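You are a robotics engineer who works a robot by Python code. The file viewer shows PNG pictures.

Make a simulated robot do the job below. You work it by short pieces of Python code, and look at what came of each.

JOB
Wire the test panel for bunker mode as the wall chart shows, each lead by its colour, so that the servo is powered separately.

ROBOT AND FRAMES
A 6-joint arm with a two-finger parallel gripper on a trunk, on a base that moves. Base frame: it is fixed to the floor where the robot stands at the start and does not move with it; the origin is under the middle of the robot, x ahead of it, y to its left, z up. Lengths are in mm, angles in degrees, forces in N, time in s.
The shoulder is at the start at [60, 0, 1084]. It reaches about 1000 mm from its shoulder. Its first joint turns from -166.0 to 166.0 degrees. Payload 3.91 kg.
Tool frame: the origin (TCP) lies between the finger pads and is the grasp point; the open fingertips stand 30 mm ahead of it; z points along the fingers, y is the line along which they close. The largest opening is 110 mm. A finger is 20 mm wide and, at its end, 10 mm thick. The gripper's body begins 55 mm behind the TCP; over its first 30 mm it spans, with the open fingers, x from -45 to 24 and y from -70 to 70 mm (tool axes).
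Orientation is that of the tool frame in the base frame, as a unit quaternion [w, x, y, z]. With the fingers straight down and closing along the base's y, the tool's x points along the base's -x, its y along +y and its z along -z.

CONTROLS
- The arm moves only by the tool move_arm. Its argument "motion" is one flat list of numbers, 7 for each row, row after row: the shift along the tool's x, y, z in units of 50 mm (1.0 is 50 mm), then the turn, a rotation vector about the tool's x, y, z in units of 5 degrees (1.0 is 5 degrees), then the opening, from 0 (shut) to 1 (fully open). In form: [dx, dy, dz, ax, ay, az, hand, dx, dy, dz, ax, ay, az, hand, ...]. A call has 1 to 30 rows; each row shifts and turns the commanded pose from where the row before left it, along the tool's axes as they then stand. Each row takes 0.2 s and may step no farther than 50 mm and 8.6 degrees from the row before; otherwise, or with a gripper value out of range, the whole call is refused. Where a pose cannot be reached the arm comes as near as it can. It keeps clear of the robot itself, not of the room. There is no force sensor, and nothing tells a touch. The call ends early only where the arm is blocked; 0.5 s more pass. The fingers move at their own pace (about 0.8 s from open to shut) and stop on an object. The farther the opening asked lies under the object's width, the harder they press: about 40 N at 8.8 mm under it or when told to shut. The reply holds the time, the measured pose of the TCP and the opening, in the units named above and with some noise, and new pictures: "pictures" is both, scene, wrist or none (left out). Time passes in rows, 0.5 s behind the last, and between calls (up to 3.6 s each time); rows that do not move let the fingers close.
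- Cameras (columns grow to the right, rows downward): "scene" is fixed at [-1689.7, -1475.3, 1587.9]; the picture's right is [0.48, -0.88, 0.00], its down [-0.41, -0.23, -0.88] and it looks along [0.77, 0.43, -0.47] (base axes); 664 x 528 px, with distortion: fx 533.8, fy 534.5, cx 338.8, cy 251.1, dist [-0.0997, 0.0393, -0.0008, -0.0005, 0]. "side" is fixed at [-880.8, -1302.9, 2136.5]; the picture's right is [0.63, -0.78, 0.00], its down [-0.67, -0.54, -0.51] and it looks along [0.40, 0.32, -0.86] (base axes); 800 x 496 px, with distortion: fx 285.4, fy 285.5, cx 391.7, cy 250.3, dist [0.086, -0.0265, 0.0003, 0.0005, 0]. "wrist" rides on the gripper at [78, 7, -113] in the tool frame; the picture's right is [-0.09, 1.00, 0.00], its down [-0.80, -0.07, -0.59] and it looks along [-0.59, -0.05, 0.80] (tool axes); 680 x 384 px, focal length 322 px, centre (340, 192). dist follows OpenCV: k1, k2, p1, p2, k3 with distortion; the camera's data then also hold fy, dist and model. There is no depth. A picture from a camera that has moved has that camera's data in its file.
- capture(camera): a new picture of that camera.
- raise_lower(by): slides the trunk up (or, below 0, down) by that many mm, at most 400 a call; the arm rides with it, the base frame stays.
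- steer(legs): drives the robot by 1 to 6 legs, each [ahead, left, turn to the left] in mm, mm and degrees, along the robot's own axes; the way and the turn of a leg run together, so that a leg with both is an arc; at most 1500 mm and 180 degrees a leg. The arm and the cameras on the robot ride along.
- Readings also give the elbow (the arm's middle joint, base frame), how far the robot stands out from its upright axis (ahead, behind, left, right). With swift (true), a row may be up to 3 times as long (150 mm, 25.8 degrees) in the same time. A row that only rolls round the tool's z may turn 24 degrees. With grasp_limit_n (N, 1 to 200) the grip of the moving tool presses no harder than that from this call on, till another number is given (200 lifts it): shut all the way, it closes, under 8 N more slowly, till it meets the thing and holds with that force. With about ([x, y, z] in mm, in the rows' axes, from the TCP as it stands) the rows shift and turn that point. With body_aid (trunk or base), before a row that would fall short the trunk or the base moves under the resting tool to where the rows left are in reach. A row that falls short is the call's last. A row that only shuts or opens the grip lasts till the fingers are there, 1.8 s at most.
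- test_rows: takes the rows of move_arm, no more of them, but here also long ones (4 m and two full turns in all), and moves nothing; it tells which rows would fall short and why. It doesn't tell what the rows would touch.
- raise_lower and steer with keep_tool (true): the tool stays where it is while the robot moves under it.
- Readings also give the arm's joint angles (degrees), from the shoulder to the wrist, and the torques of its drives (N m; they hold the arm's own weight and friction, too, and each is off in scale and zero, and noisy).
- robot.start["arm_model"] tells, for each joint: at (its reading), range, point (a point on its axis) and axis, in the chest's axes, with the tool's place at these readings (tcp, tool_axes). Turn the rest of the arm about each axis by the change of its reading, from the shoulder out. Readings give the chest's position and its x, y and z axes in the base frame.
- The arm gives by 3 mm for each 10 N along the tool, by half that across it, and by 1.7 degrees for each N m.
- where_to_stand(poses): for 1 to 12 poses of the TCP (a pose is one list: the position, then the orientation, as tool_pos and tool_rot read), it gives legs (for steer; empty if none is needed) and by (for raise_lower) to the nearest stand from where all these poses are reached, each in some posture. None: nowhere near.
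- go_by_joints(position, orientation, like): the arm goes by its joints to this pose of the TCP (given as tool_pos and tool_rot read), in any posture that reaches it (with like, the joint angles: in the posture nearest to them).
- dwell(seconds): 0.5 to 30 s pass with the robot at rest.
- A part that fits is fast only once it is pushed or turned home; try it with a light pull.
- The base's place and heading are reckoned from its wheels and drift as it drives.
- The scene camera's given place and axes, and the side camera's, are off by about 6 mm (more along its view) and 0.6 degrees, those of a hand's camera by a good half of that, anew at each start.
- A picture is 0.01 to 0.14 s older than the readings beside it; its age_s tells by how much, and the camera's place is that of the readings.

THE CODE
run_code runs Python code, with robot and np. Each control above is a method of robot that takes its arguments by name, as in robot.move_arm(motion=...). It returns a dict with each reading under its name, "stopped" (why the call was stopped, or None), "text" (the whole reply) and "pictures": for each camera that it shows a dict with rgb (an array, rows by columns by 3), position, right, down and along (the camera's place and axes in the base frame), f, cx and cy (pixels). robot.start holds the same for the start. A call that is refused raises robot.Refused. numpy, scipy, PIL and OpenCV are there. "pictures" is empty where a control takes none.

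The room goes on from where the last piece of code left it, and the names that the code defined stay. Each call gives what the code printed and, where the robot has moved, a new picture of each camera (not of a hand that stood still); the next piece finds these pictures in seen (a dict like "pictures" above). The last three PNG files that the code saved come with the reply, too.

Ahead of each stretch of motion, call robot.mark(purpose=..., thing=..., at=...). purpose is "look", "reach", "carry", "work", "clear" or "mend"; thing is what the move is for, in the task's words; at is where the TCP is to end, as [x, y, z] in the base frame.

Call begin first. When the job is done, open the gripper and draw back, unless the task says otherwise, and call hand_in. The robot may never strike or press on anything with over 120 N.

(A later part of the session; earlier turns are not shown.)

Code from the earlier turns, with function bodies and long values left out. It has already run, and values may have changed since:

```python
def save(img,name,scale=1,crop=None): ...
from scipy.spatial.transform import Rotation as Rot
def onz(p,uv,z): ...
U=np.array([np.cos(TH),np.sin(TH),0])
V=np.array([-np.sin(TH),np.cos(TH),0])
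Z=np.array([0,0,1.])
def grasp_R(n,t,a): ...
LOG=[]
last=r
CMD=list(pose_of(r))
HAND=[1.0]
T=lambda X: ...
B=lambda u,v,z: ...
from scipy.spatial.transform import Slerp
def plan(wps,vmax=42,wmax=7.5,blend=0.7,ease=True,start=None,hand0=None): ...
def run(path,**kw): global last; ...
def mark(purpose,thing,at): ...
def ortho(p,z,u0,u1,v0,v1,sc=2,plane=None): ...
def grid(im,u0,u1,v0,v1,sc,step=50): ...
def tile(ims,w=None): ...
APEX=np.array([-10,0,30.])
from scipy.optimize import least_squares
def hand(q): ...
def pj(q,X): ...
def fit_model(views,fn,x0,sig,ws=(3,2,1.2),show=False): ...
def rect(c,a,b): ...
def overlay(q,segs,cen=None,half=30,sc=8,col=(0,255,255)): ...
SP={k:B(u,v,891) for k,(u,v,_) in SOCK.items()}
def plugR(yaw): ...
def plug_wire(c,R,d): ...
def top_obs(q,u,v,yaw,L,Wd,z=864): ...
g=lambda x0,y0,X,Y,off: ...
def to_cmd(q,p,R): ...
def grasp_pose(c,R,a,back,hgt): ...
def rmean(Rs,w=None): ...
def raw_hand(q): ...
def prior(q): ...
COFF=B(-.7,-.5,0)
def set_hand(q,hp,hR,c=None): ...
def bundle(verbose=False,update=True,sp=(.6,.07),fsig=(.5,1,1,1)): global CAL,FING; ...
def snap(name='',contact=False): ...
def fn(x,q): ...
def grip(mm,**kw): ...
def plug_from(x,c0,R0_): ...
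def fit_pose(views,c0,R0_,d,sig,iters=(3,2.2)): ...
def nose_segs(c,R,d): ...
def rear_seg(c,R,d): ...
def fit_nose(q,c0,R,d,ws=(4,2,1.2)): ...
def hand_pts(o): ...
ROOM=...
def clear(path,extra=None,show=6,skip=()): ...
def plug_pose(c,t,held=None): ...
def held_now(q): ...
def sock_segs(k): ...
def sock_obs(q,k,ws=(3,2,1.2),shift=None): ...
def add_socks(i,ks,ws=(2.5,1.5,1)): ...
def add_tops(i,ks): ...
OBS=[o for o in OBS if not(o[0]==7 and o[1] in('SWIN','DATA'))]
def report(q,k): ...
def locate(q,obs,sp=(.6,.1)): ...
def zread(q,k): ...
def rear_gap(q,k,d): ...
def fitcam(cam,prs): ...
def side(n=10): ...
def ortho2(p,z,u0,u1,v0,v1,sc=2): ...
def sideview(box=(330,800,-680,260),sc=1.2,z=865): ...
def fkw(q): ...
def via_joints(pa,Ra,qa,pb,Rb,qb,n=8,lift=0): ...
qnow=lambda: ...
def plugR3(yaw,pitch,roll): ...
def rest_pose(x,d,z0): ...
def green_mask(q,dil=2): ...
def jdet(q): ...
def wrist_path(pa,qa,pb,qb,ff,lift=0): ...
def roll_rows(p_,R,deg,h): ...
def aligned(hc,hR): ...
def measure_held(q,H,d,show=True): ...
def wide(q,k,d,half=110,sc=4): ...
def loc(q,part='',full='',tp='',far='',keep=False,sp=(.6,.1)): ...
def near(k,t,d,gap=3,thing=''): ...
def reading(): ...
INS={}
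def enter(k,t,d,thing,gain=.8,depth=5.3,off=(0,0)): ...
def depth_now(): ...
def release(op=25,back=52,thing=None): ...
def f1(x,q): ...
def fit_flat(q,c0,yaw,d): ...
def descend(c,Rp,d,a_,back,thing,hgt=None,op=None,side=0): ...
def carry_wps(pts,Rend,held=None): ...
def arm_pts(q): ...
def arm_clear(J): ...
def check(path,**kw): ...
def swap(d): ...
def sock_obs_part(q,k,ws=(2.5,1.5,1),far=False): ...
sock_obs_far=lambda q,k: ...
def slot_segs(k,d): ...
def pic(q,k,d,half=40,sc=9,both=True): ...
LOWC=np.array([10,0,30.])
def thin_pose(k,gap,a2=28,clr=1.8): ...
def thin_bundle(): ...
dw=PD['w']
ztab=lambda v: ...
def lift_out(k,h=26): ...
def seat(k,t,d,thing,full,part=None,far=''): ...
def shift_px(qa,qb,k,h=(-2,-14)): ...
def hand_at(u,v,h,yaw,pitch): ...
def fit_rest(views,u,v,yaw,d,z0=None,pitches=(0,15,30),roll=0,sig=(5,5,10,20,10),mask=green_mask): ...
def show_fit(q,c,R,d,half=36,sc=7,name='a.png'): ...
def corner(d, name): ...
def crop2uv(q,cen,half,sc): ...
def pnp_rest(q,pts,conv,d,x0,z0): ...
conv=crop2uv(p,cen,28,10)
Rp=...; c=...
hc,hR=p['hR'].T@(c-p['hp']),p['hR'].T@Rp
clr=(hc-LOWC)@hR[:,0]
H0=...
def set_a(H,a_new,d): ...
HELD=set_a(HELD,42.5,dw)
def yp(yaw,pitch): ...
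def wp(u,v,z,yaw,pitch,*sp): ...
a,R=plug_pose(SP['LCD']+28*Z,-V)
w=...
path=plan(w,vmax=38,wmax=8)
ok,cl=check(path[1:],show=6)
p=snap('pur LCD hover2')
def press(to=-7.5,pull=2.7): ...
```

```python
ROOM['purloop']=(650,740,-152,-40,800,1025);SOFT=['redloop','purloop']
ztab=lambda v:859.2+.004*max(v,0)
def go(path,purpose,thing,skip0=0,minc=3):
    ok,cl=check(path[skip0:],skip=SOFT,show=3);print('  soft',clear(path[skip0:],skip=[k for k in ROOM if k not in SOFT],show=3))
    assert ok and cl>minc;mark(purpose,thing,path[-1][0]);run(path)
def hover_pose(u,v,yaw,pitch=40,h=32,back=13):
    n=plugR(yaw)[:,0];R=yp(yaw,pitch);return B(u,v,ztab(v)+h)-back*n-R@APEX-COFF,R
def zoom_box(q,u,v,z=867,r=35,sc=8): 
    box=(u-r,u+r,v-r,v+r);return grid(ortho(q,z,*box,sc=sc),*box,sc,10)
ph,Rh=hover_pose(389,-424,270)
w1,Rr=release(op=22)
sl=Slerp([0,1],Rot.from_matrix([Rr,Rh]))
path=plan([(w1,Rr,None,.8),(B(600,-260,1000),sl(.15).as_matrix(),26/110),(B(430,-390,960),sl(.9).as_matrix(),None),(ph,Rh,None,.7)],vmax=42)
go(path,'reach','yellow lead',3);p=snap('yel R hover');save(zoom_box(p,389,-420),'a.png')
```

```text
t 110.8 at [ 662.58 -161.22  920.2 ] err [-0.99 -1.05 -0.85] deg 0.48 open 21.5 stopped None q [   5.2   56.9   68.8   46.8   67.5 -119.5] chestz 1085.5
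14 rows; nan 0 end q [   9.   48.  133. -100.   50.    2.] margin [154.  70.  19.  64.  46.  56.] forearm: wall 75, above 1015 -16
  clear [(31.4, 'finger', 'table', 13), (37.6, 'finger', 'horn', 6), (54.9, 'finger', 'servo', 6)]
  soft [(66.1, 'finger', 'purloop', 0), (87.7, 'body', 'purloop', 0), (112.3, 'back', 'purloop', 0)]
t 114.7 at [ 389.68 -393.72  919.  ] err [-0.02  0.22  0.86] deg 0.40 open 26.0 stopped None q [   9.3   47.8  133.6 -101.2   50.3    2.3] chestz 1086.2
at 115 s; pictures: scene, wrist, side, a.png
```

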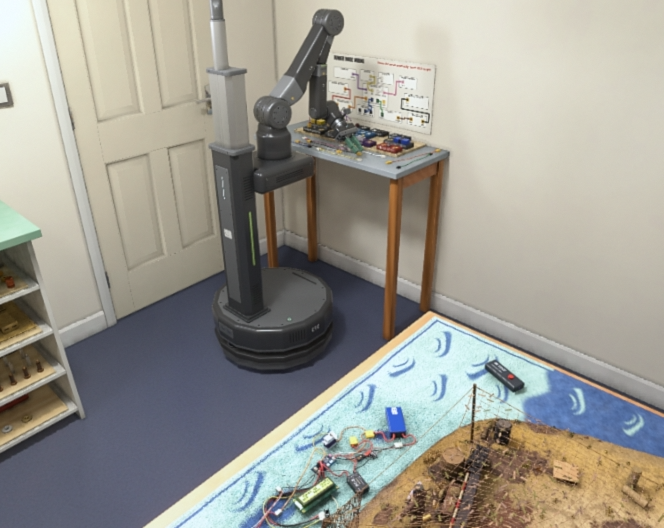

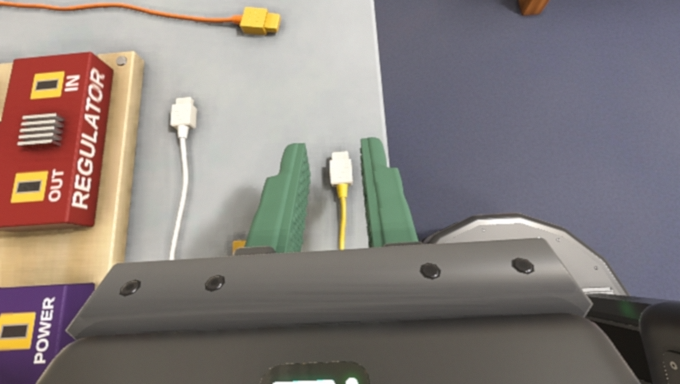

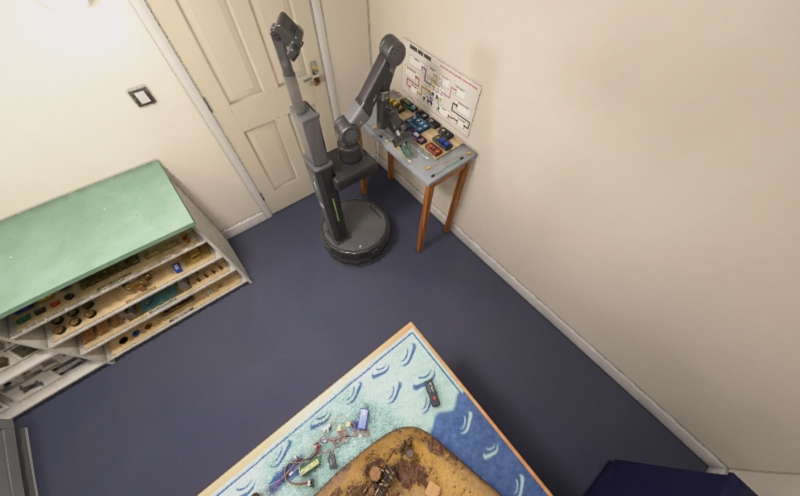

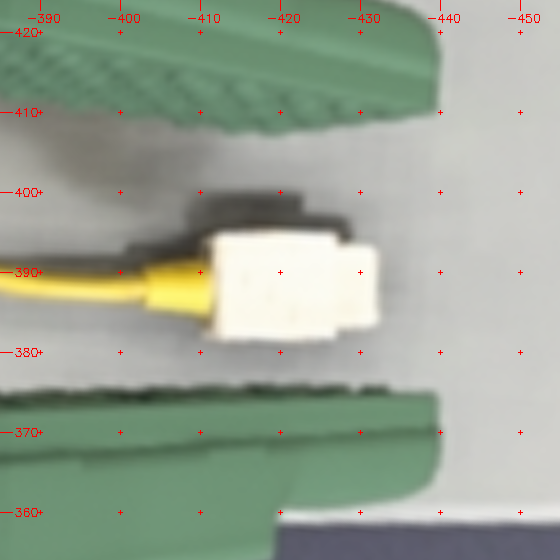

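```python
uv,x,e=sock_obs(p,'RIN',(6,3,1.5,1));print(x,e);SP['RIN']=B(x[0],x[1],SP['ROUT'][2])
loc(p,full='ROUT RIN SPOW',keep=True)
def pick_flat(u,v,yaw,d,thing,a_=40,back=13.7,full='',op=None,side=0):
    q=LOG[-1];c0=B(u,v,ztab(v)+d['Tk']/2);c,Rp=fit_flat(q,c0,yaw,d);yaw=np.degrees(np.arctan2(Rp[:,0]@V,Rp[:,0]@U))
    q=descend(c,Rp,d,a_,back,thing,op=op,side=side)
    if full: loc(q,full=full)
    c,Rp=fit_flat(q,c,yaw,d);hc,hR=q['hR'].T@(c-q['hp']),q['hR'].T@Rp;H0=aligned(hc,hR)
    ah=(q['hp']+q['hR']@APEX)[2]-ztab(v);clr=(hc-LOWC)@hR[:,0];print('apex height %.1f clear %.1f side %.1f'%(ah,clr,hc[1]))
    assert abs(hc[1])<3.5+abs(side)
    want=back-20*np.sin(np.radians(a_));dn=clr-want if abs(clr-want)>.9 or clr<.2<want else 0;dz=.6-ah if ah>1.9 else 0
    mv=Rp[:,0]*dn+dz*Z
    if dn or dz:
        run([(CMD[0]+mv,CMD[1],HAND[0]),(CMD[0]+mv,CMD[1],0)]+[(CMD[0]+mv,CMD[1],0)]*2);H0=(H0[0]-q['hR'].T@mv,H0[1])
    else: grip(0)
    q=snap(thing+' shut');return measure_held(q,H0,d)
HELD=pick_flat(388.3,-426.5,270,dw,'yellow lead',full='ROUT RIN')
```

```text
[ 561.46 -500.38    9.94   11.5 ] 0.04308023435823107
loc res {'ROUT': [-0.5, -0.1], 'RIN': [0.1, 0.2], 'SPOW': [0.1, 0.0]} shift [ 0.87  0.7  -0.82]
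flat [ 389.18 -425.35  270.17] 0.16
  clear [(0.1, 'finger', 'table', 0), (27.9, 'body', 'table', 0), (44.9, 'back', 'table', 0)]
t 115.7 at [ 387.88 -397.02  885.8 ] err [-1.21 -1.79 -1.17] deg 0.12 open 21.7 stopped None q [  10.8   54.   132.4 -106.5   51.6    8.4] chestz 1086.2
loc res {'ROUT': [0.1, 0.0], 'RIN': [-0.1, -0.0]} shift [ 0.04 -0.17 -0.03]
flat [ 387.51 -427.04  -90.4 ] 0.21
apex height 0.7 clear 1.6 side 1.2
t 116.4 at [ 387.63 -395.95  887.  ] err [-1.46 -0.72  0.03] deg 0.11 open 11.9 stopped None q [  10.8   54.1  132.5 -106.4   51.6    8.4] chestz 1086.2
nose [-0.06 -0.09 10.46] e 0.13 rear [-0.55]
held [ 1.71 -0.01 38.86] a=39.9 finger clearance 1.5
at 116 s; pictures: scene, wrist, side, a.png
```

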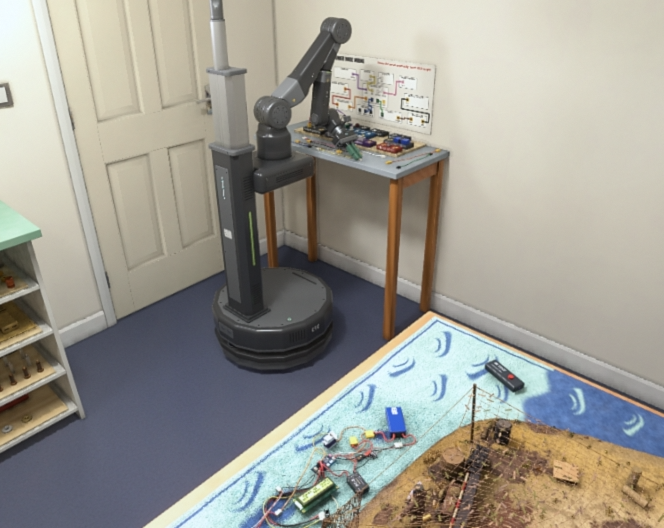

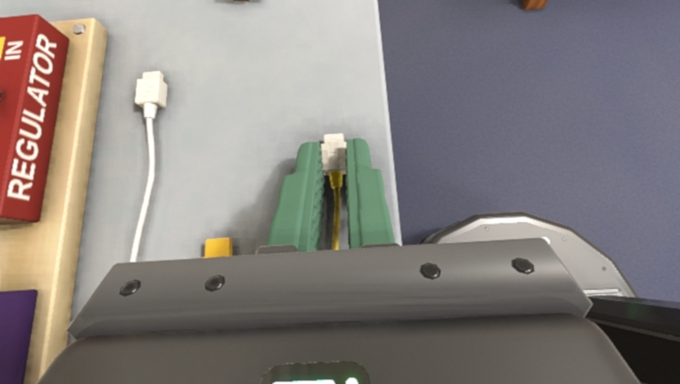

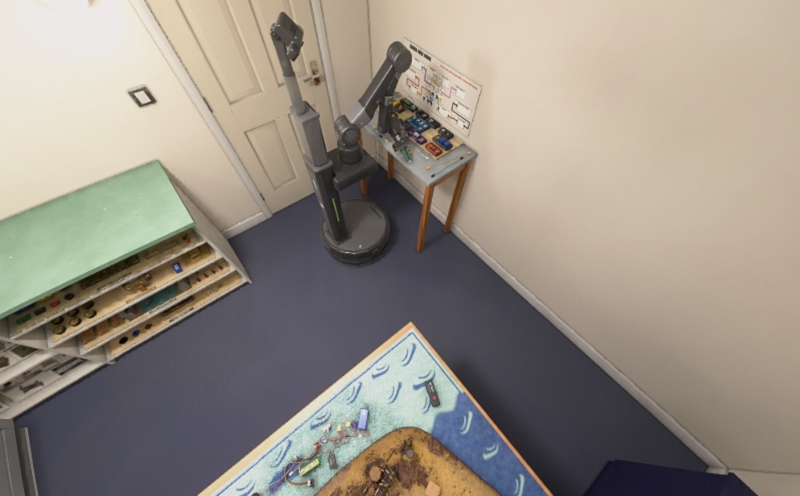

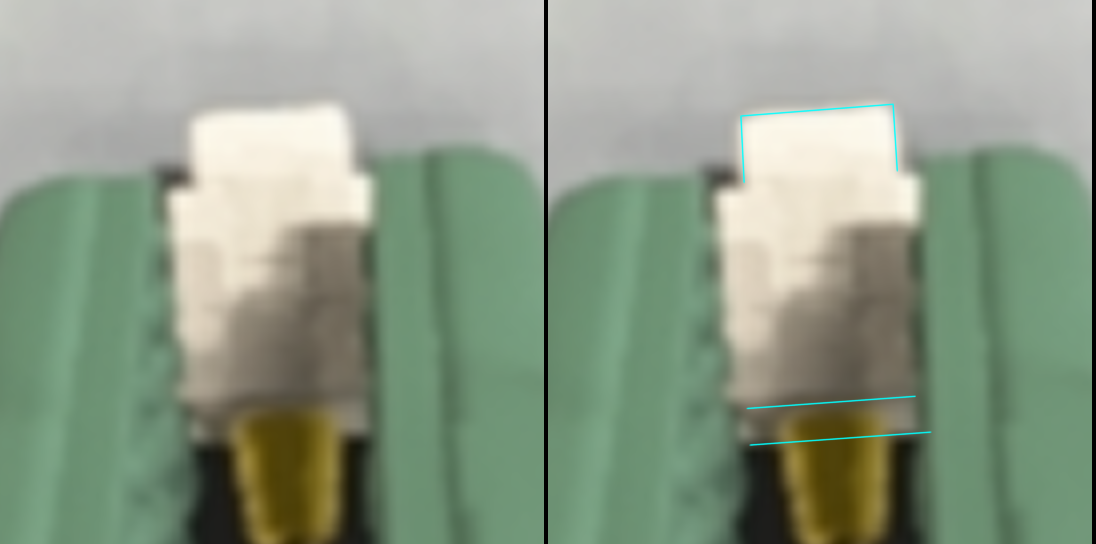

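```python
OBS[:]=[o for o in OBS if o[1]!='RIN'];SP['RIN']=SP['ROUT']-82*V
a,R=plug_pose(SP['IR']+28*Z,-V)
path=plan(carry_wps([(B(395,-420,890),0),(B(465,-345,945),.35),(B(555,-235,965),.75),(B(640,-186,950),1),(SP['IR']+40*Z,1),(SP['IR']+28*Z,1,.5)],R),vmax=36)
go(path,'carry','yellow lead',1);p=snap('yel IR hover')
loc(p,full='IR SOUND POWER SENS SERVO',keep=True);report(p,'IR')
save(wide(p,'IR',dw,90,3),'a.png');save(sideview((340,620,-520,50),1.6),'b.png')
```

```text
15 rows; nan 0 end q [   8.   54.   67.   42.   71. -117.] margin [156.  64.  21.  71.  44.  55.] forearm: wall 28, above 1015 -5
  clear [(28.8, 'finger', 'ctrl', 14), (33.9, 'finger', 'table', 0), (38.0, 'finger', 'sens', 14)]
  soft [(21.6, 'finger', 'purloop', 14), (49.2, 'body', 'purloop', 14), (69.4, 'back', 'purloop', 14)]
t 120.1 at [ 662.91 -200.57  950.7 ] err [-0.47 -0.12  0.43] deg 0.39 open 11.9 stopped None q [   8.1   53.9   68.    42.2   70.7 -117.7] chestz 1085.1
loc res {'IR': [-0.0, -0.0], 'SOUND': [0.3, -0.1], 'POWER': [0.0, -0.1], 'SENS': [-0.1, 0.1], 'SERVO': [-0.1, 0.0]} shift [-1.14 -0.34 -0.29]
plug-sock [-0.65 -0.27 27.74] cmd-hand [1.39 0.74 0.23] tilt [-0.06 -0.22  0.2 ] torq [-0.93, -26.58, 0.62, -5.47, -0.45, 0.36, 0.01]
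at 120 s; pictures: scene, wrist, side, a.png, b.png
```

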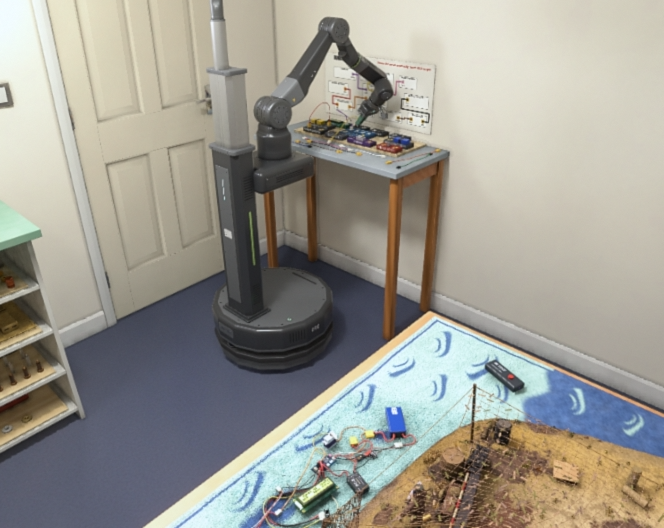

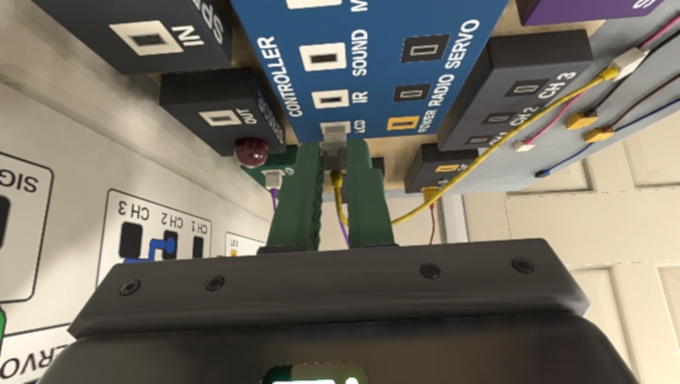

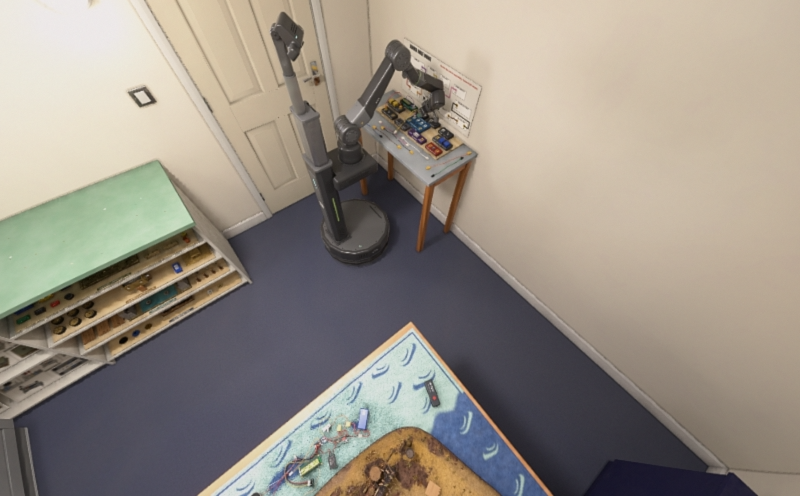

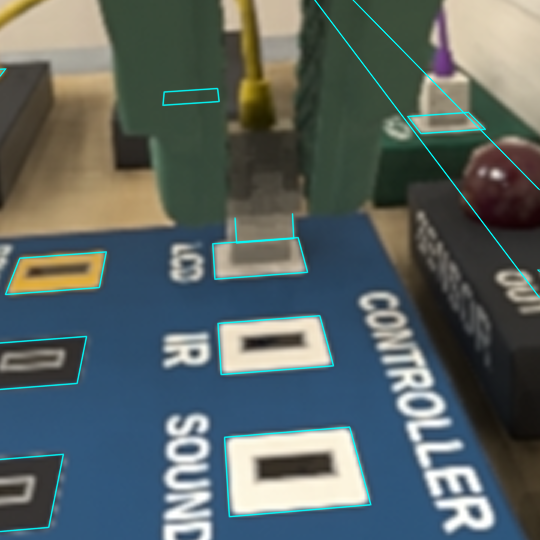

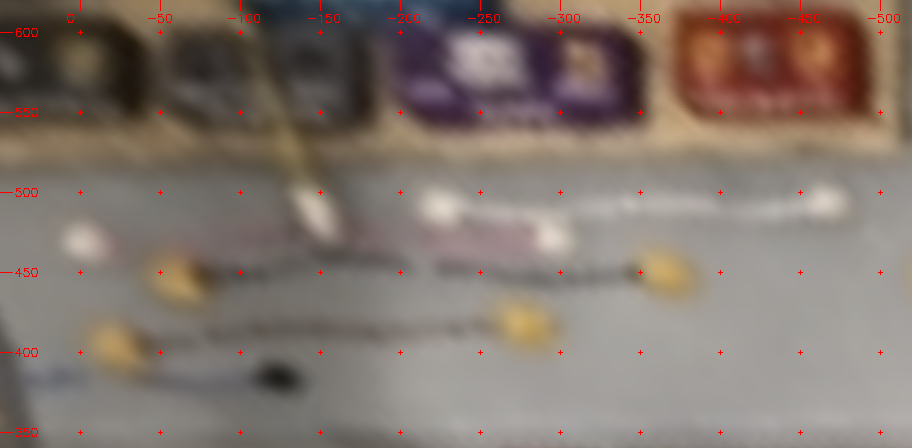

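```python
q1,q2=seat('IR',-V,dw,'yellow lead','SOUND POWER SENS')
q=LOG[-1];c0=onz(q,(628,62),866);print(T(c0))
save(tile([overlay(a_,[],cen=B(482,-155,866),half=36,sc=9)[::-1,::-1] for a_ in(p,q)]),'b.png')
```

```text
t 121.2 at [ 663.65 -199.78  932.7 ] err [-0.42  0.43  0.89] deg 0.29 open 11.9 stopped None q [   8.1   55.8   67.8   42.7   69.6 -118.5] chestz 1085.1
loc res {'IR': [-0.1, -0.1], 'SOUND': [0.1, 0.0], 'POWER': [-0.0, 0.0], 'SENS': [-0.0, 0.1]} shift [-0.88 -0.01  0.08]
plug-sock [0.09 0.85 9.96] cmd-hand [ 1.36 -0.03 -0.36] tilt [ 0.1  -0.2   0.01] torq [-1.29, -28.0, 1.33, -4.93, -0.49, 0.11, -0.08]
t 122.4 at [ 664.15 -200.59  928.8 ] err [0.15 0.31 5.45] deg 0.76 open 11.9 stopped None q [   8.3   56.6   67.4   43.2   69.6 -119.3] chestz 1086.4
   plug-sock [1.47 0.6  6.19] cmd 1.5 torq [  0.56 -21.05  -3.27  -1.53  -0.8   -0.09]
loc res {'SOUND': [0.1, -0.0], 'POWER': [-0.0, -0.0], 'SENS': [-0.1, 0.0]} shift [-1.01 -0.73 -0.78]
plug-sock [0.99 0.01 5.43] cmd-hand [ 0.48  0.38 -4.1 ] tilt [ 0.56 -0.46  0.12] torq [0.56, -21.05, 0.85, -3.27, -1.53, -0.8, -0.09]
NOT IN
[ 511.94 -184.63  866.  ]
at 122 s; pictures: scene, wrist, side, a.png, b.png
```

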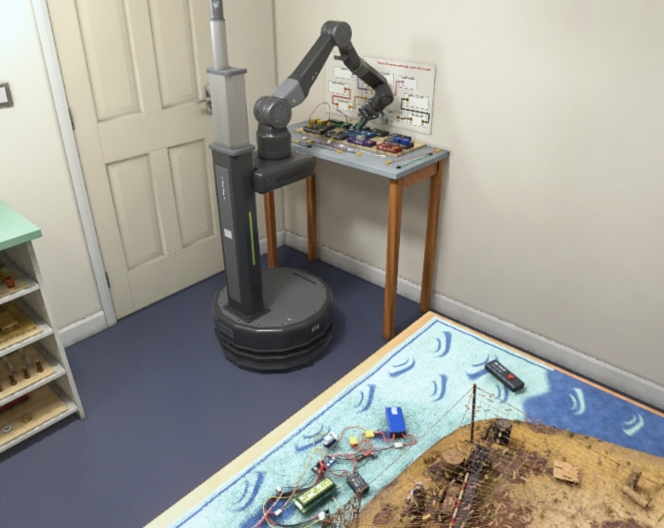

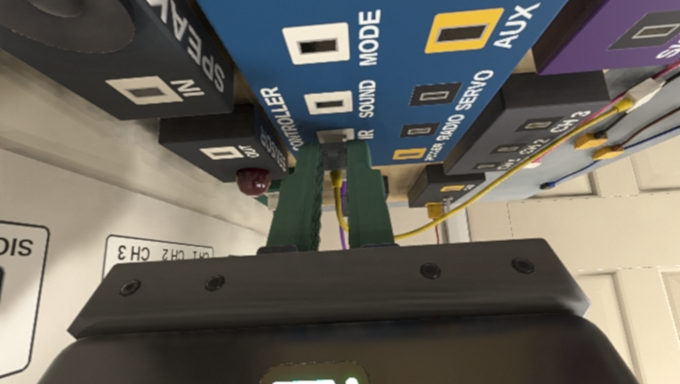

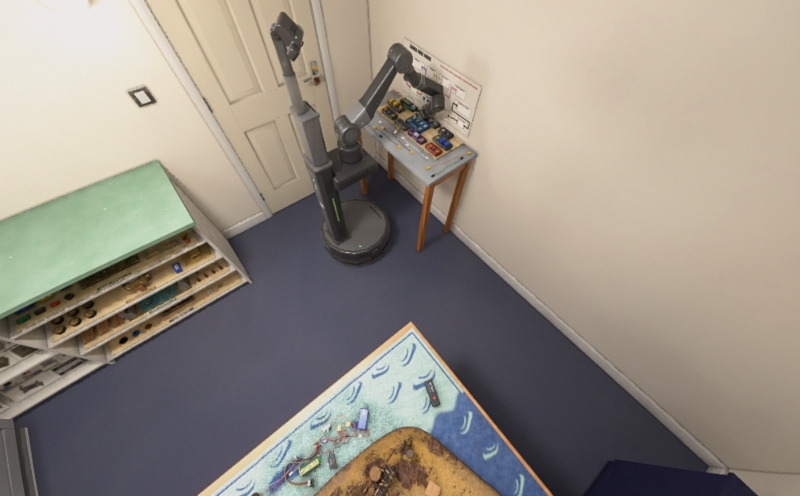

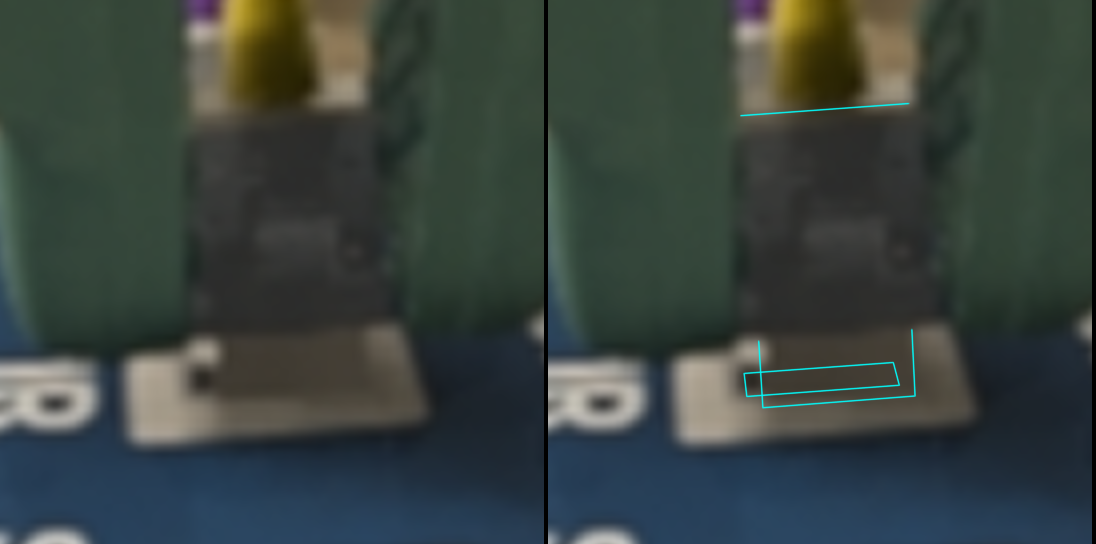

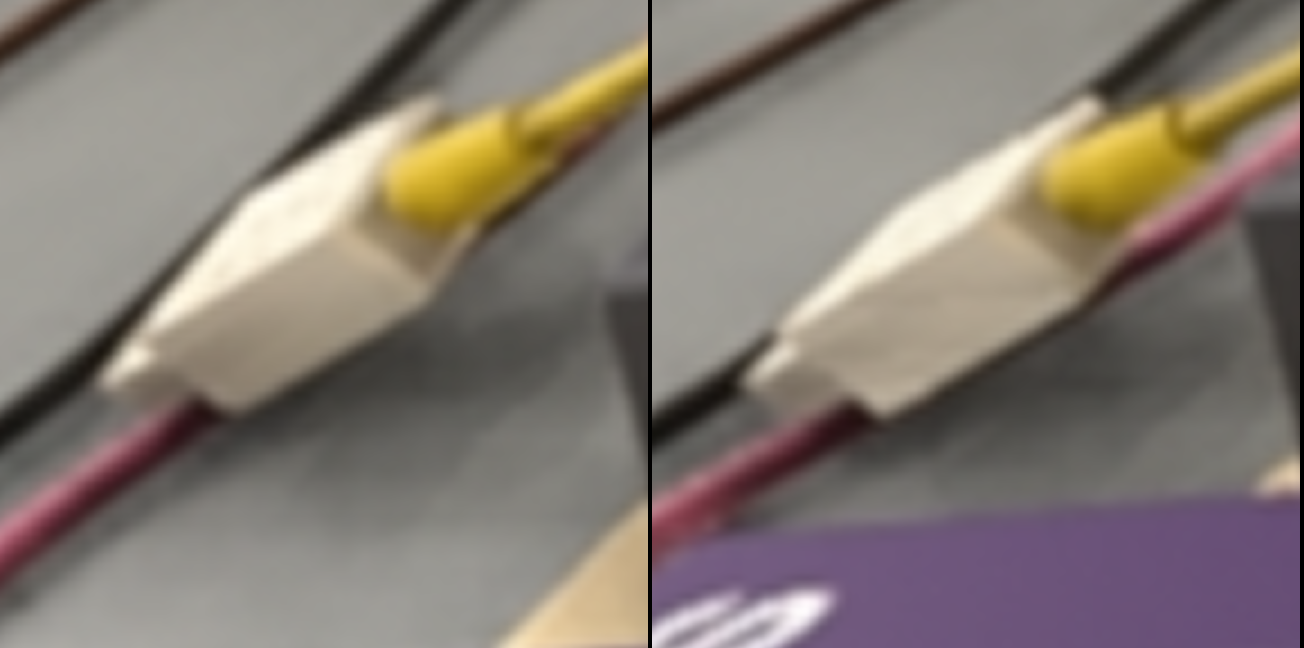

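```python
def reseat(du,dv,d):
    INS['pc']=INS['pc']+B(du,dv,0);pc,Rc=INS['pc'],INS['Rc'];l=d['l'];sh=B(du,dv,0)
    mark('mend',INS['thing'],INS['a']);run([(pc-sh*.7+(l-.7)*Z,Rc,0),(pc+(l-.9)*Z,Rc,0),(pc+(l-1.5)*Z,Rc,0),(pc+(l-3)*Z,Rc,0),(pc+(l-4.8)*Z,Rc,0)]);return depth_now()
e=reseat(-1.3,0,dw)
p=snap('IR retry',True);loc(p,full='SOUND POWER SENS MODE');report(p,'IR');e=T(held_now(p)[0]-SP['IR'])
if e[2]<4.9: q1,q2=press()
else: save(pic(p,'IR',dw,34,8),'a.png')
```

```text
t 123.7 at [ 663.22 -201.01  926.5 ] err [ 0.52 -0.12  3.15] deg 0.63 open 11.9 stopped None q [   8.3   56.6   67.7   43.2   69.3 -119.4] chestz 1086.3
   plug-sock [0.48 0.07 4.6 ] cmd 1.5 torq [  0.38 -23.66  -3.84  -1.35  -0.27  -0.11]
loc res {'SOUND': [0.2, -0.1], 'POWER': [-0.1, -0.0], 'SENS': [-0.1, -0.0], 'MODE': [-0.0, 0.1]} shift [-0.94 -0.04 -1.09]
plug-sock [0.07 0.16 3.53] cmd-hand [ 0.11  0.14 -2.27] tilt [ 0.38 -0.43  0.05] torq [0.38, -23.66, 0.47, -3.84, -1.35, -0.27, -0.11]
t 124.8 at [ 663.93 -200.54  922.1 ] err [1.23 0.36 7.75] deg 1.18 open 11.9 stopped None q [   8.5   57.3   67.4   43.9   69.4 -120.1] chestz 1085.6
   plug-sock [0.36 0.75 0.14] cmd -7.5 torq [  0.54 -15.1   -0.73  -2.59  -1.86  -0.06]
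t 125.6 at [ 662.28 -200.51  923.2 ] err [-0.42  0.38 -1.47] deg 0.43 open 11.9 stopped None q [   8.3   56.7   67.9   43.1   69.  -119.5] chestz 1084.5
   plug-sock [-0.3   0.24  0.48] cmd 2.8 torq [  1.15 -29.07  -5.08  -1.17   0.32   0.01]
rose by 0.34
at 126 s; pictures: scene, wrist, side, a.png
```

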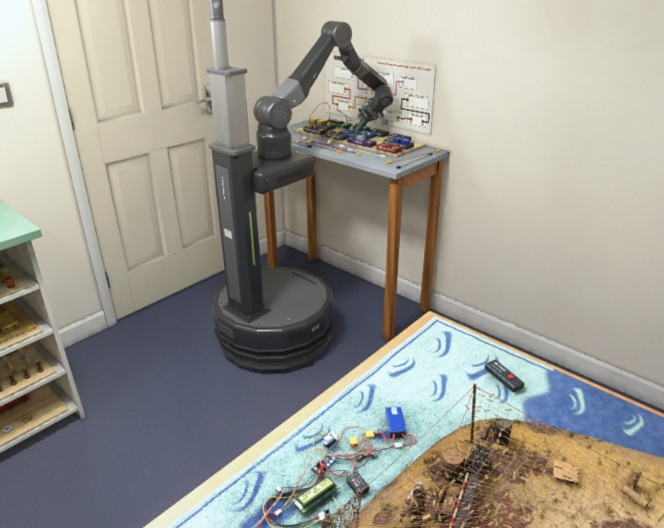

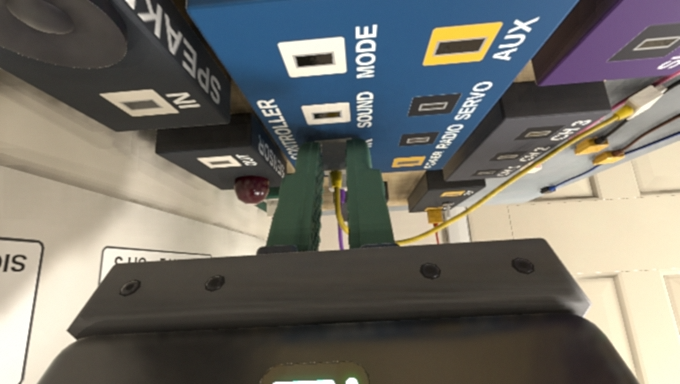

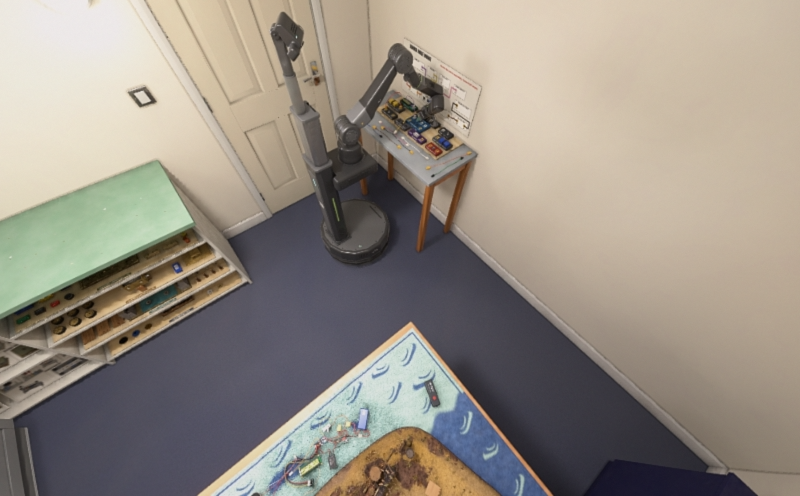

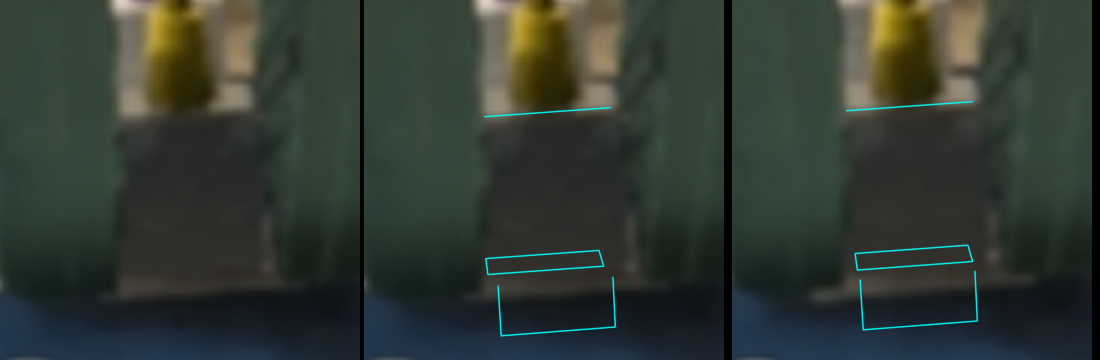

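```python
qs=[q for q in LOG if q['name']=='yel IR hover'][0]
def flipconv(q,cen,half,sc):
    f=crop2uv(q,cen,half,sc);N=2*half*sc-1;return lambda X,Y:f(N-X,N-Y)
def pnp(views,d,x0,zp=None):
    """views: (picture, corners, conv); x=u,v,z,yaw,pitch,roll; zp=(height of lowest point, sigma)"""
    D=[(q,np.array([corner(d,k) for k in pts]),np.array([conv(*v) for v in pts.values()])) for q,pts,conv in views]
    def res(x):
        c,R=B(*x[:3]),plugR3(*x[3:]);r=[(pj(q,c+L_@R.T)-UV).ravel()/.5 for q,L_,UV in D]
        if zp: r.append([(min(s_[0][2] for s_ in plug_wire(c,R,d))-zp[0])/zp[1]])
        return np.concatenate(r)
    o=least_squares(res,x0);c,R=B(*o.x[:3]),plugR3(*o.x[3:])
    print(o.x,'res',(np.abs(o.fun).max()*.5).round(2),'sd',np.sqrt(np.diag(np.linalg.inv(o.jac.T@o.jac))),'low %.1f'%min(s_[0][2] for s_ in plug_wire(c,R,d)));return c,R,o.x
V1=(qs,dict(bflt=(150,352),bflb=(228,417),brlt=(355,225),brlb=(428,297),brrt=(440,95),bfrt=(245,200),nflt=(100,383)),flipconv(qs,B(482,-155,866),36,9))
c,Rp,x=pnp([V1],dw,[478,-158,866,190,25,0],(860,2))
Rh=grasp_R(Rp[:,0],Rp[:,2],38);ph=c-13*Rp[:,0]-5*Rp[:,2]-Rh@APEX+30*Z-COFF
w1,Rr=release(op=22)
sl=Slerp([0,1],Rot.from_matrix([Rr,Rh]))
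path=plan([(w1,Rr,None,.8),(B(615,-225,1010),sl(.3).as_matrix(),26/110),(ph+45*Z+10*U,sl(.95).as_matrix(),None),(ph,Rh,None,.7)],vmax=42)
go(path,'reach','yellow lead',3);p=snap('yel L hover')
cen=c-5*Rp[:,0];save(tile([overlay(p,S,cen=cen,half=30,sc=10) for S in([],plug_wire(c,Rp,dw))]),'a.png')
```

```text
[ 471.34 -148.84  862.97  189.42   23.66   -8.88] res 1.4 sd [1.79 1.82 1.16 0.94 0.81 1.31] low 858.0
t 126.4 at [ 661.68 -201.47  922.8 ] err [-1.01 -0.58  0.64] deg 0.46 open 21.7 stopped None q [   8.2   56.7   68.    43.1   68.8 -119.5] chestz 1084.9
14 rows; nan 0 end q [-14.  48.  89.   8.  71.  -6.] margin [150.  70.  63. 129.  41.  69.] forearm: wall 52, above 1015 40
  clear [(30.6, 'finger', 'table', 13), (35.5, 'finger', 'recv', 13), (40.3, 'finger', 'board', 13)]
  soft [(42.3, 'wrist', 'purloop', 13), (44.4, 'back', 'purloop', 12), (45.8, 'body', 'purloop', 6)]
t 130.2 at [ 488.74 -148.8   923.6 ] err [-3.03 -0.39 -0.93] deg 0.25 open 25.7 stopped None q [-13.5  48.2  89.5   7.8  70.5  -6.4] chestz 1085.4
at 130 s; pictures: scene, wrist, side, a.png
```

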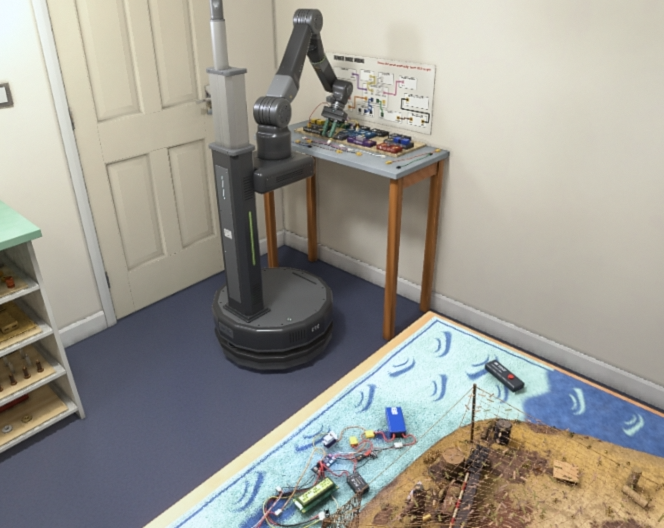

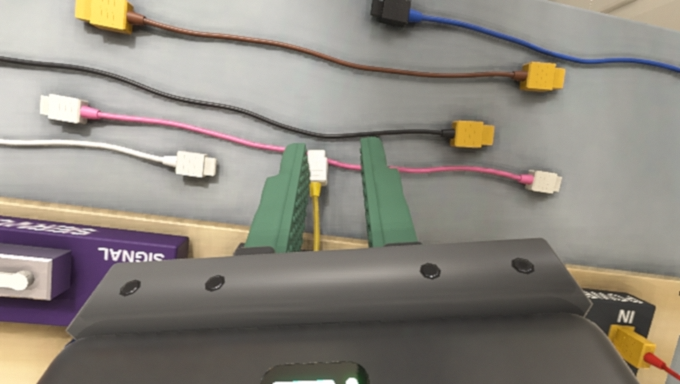

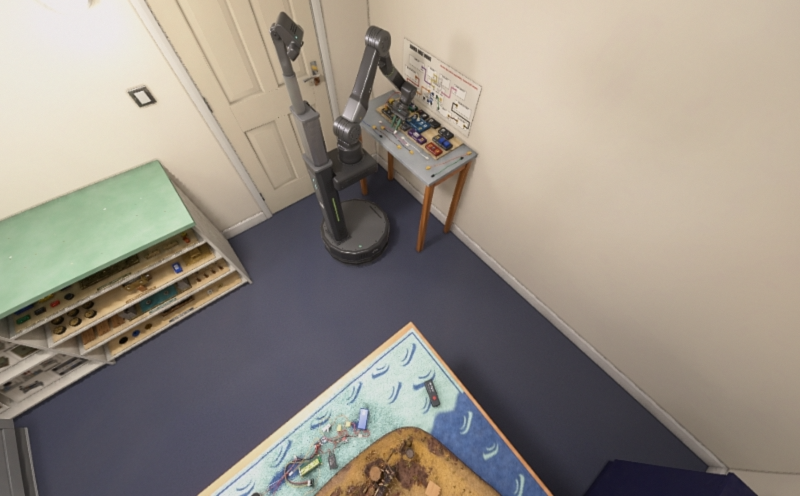

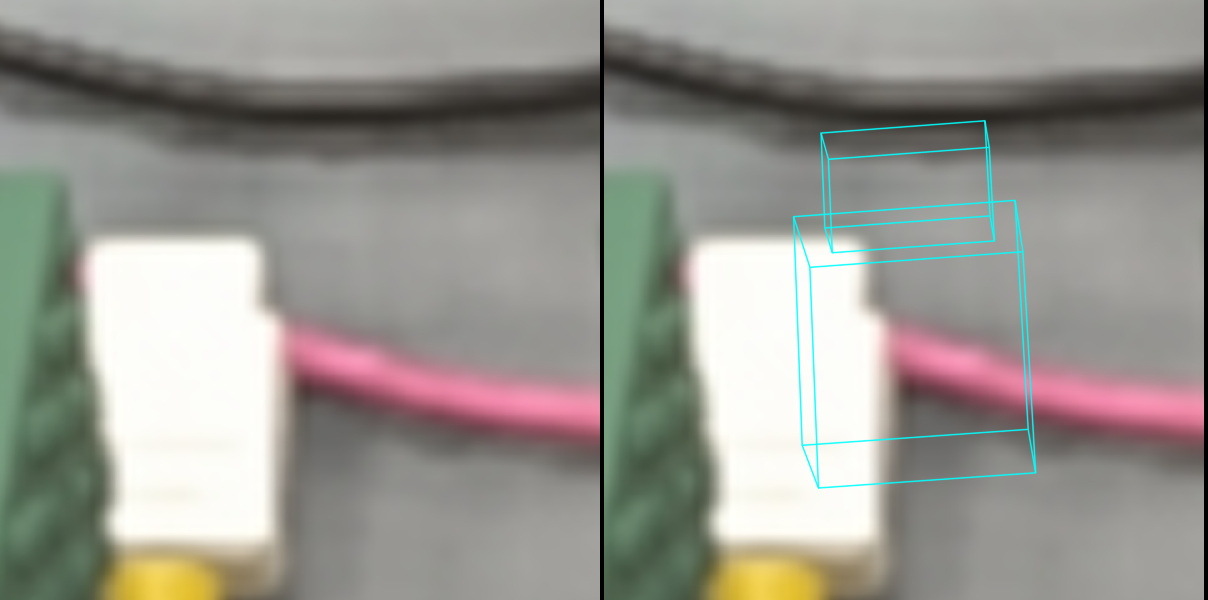

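```python
qs2=[q for q in LOG if q['name']=='stuck'][-1]
V1=(qs2,dict(bflt=(126,338),bflb=(230,420),brlt=(346,222),brlb=(426,297),brrt=(448,92),bfrt=(238,205),nflt=(90,380)),flipconv(qs2,B(482,-155,866),36,9))
V2=(p,dict(nflt=(85,238),nfrt=(263,238),bfrt=(279,312),brrt=(273,540),brrb=(284,592)),crop2uv(p,cen,30,10))
c,Rp,x=pnp([V1,V2],dw,x)
cen=c-5*Rp[:,0];save(tile([overlay(q,plug_wire(c,Rp,dw),cen=cen,half=32,sc=8) for q in(p,qs2)]),'a.png')
```

```text
[ 478.77 -156.2   867.63  185.27   25.44  -11.65] res 1.86 sd [0.11 0.12 0.15 0.56 0.65 1.  ] low 862.3
at 130 s; pictures: a.png
```

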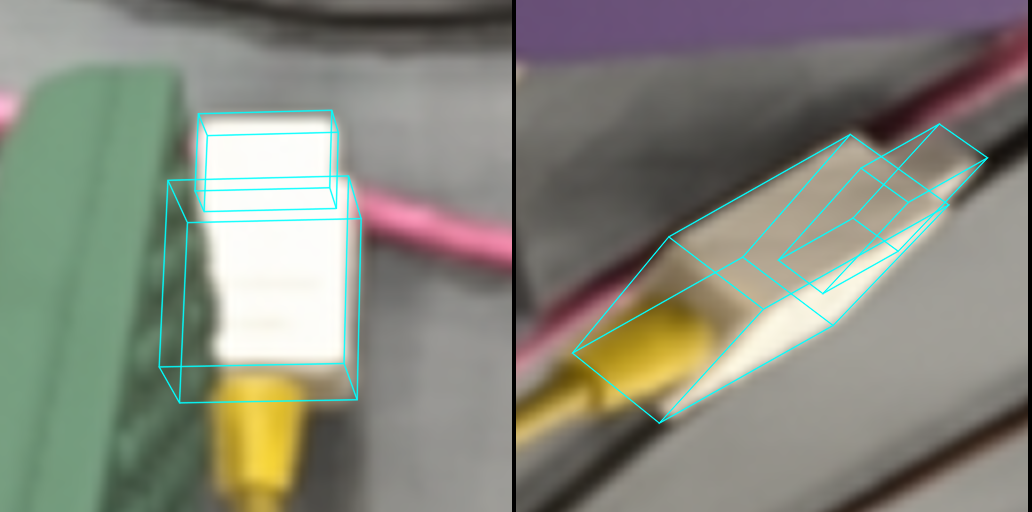

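```python
cY,RY=c.copy(),Rp.copy()
p=descend(cY,RY,dw,38,12,'yellow lead',hgt=-5.5)
def refit_free(q,c,R,d):
    """same height and slope; place and heading from the top face's edges"""
    def pose(x): return c+R[:,0]*x[0]+R[:,1]*x[1],R@Rot.from_euler('z',x[2],degrees=True).as_matrix()
    def fn(x,q):
        cc,RR=pose(x);n,w,t=RR.T
        return rect(cc-n*d['L']/2+t*d['Tk']/2,n*d['L']/2,w*d['W']/2)[0::2]+nose_segs(cc,RR,d)
    x,e=fit_model([q],fn,[0,0,0],[5,5,5],(3.5,1.5,1));print('refit',x,'%.2f'%e);return pose(x)
def in_tool(q,c,R):
    hc,hR=q['hR'].T@(c-q['hp']),q['hR'].T@R;H=aligned(hc,hR)
    print('in tool',hc,'skew',Rot.from_matrix(H[1].T@hR).as_rotvec(degrees=True),'clear %.1f'%((hc-LOWC)@hR[:,0]),'apex',T(q['hp']+q['hR']@APEX));return H
c,Rp=refit_free(p,cY,RY,dw);H0=in_tool(p,c,Rp);show_fit(p,c,Rp,dw,30,8)
```

```text
clear [(4.3, 'finger', 'table', 0), (19.8, 'finger', 'recv', 0), (22.9, 'finger', 'board', 0)]
t 131.2 at [ 498.64 -159.54  898.2 ] err [ 0.32 -1.21 -1.05] deg 0.23 open 21.6 stopped None q [-10.7  51.   88.7  10.3  66.8  -8.8] chestz 1085.4
refit [ 0.02 -0.65 -0.6 ] 0.12
in tool [ 3.26  0.88 36.78] skew [ 0.09 -0.   -0.71] clear 1.2 apex [ 493.44 -153.76  867.85]
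at 131 s; pictures: scene, wrist, side, a.png
```

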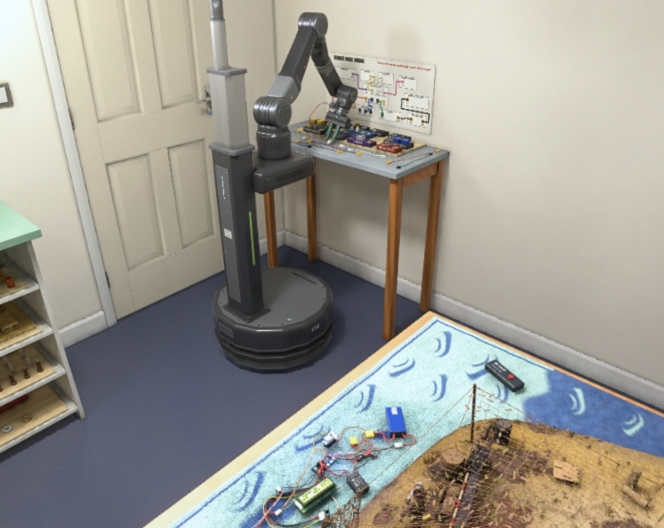

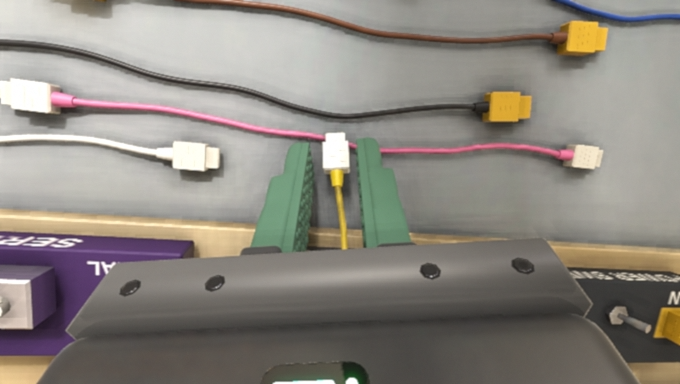

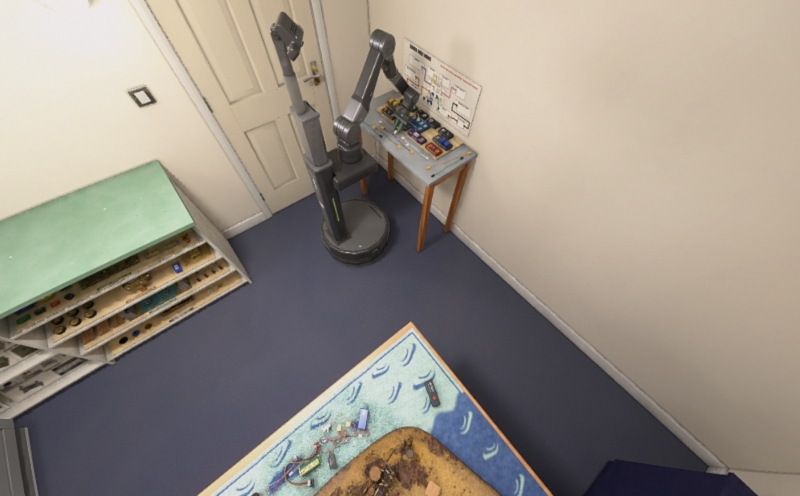

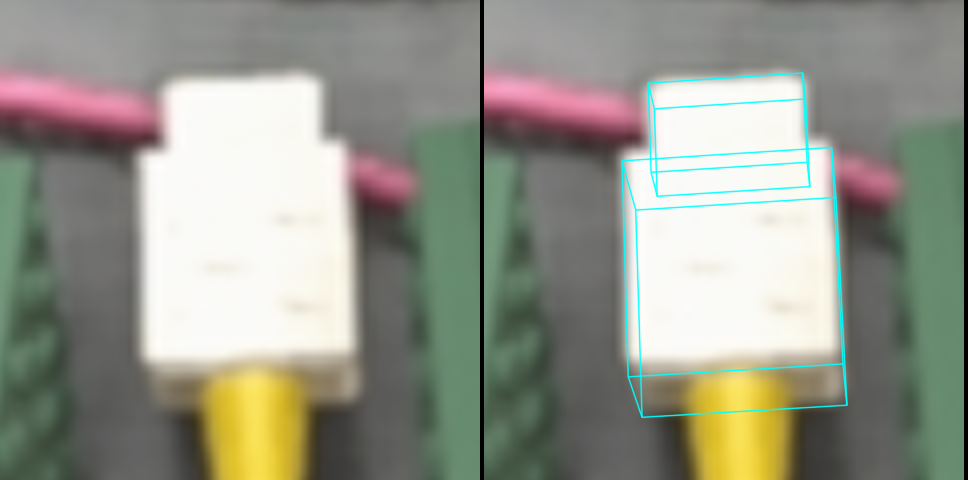

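```python
H0=set_a(H0,35.5,dw)
grip(0);p=snap('yel L shut');HELD=measure_held(p,H0,dw);assert 11<last['opening']<12.6
a,R=plug_pose(SP['SOUND']+28*Z,-V)
c0=held_now(p)[0]
path=plan(carry_wps([(c0+35*Z,0),(B(530,-215,965),.45),(B(630,-228,965),.95),(SP['SOUND']+42*Z,1),(SP['SOUND']+28*Z,1,.5)],R),vmax=36)
go(path,'carry','yellow lead',1);p=snap('yel SOUND hover')
loc(p,full='SOUND MODE AUX SPK',keep=True);report(p,'SOUND')
def wide(q,k,d,half=90,sc=3):
    c,Rp=held_now(q);ks=[j for j in SP if (SP[j]-q['position'])@q['along']>40]
    return overlay(q,nose_segs(c,Rp,d)+sum([sock_segs(j) for j in ks],[]),cen=c-12*Z,half=half,sc=sc)[::-1,::-1].copy()
save(wide(p,'SOUND',dw,70,4),'b.png')
```

```text
t 132.0 at [ 498.15 -159.65  898.  ] err [-0.17 -1.33 -1.25] deg 0.22 open 11.9 stopped None q [-10.7  51.   88.7  10.3  66.8  -8.8] chestz 1085.4
nose [-0.41 -0.15 10.39] e 0.07 rear [0.34]
held [ 3.25  0.05 36.27] a=35.5 finger clearance 1.2
16 rows; nan 0 end q [   9.   54.   67.   37.   70. -116.] margin [154.  64.  63. 127.  44.  56.] forearm: wall 29, above 1015 55
  clear [(28.6, 'finger', 'ctrl', 15), (32.7, 'finger', 'recv', 1), (34.1, 'finger', 'spk', 15)]
  soft [(48.5, 'back', 'purloop', 0), (48.5, 'wrist', 'purloop', 0), (53.7, 'finger', 'purloop', 15)]
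t 135.8 at [ 663.4  -231.36  949.7 ] err [ 0.04 -0.12 -1.09] deg 0.30 open 11.9 stopped None q [   9.6   53.7   67.3   37.7   70.3 -116.6] chestz 1085.1
loc res {'SOUND': [0.1, -0.0], 'MODE': [0.1, -0.1], 'AUX': [-0.1, 0.1], 'SPK': [-0.0, 0.0]} shift [-0.86  0.14 -0.51]
plug-sock [ 0.27 -0.07 26.61] cmd-hand [0.5  0.65 1.43] tilt [ 0.14 -0.08 -0.09] torq [-1.4, -27.51, 0.73, -5.66, -0.56, 0.14, -0.02]
at 136 s; pictures: scene, wrist, side, a.png, b.png
```

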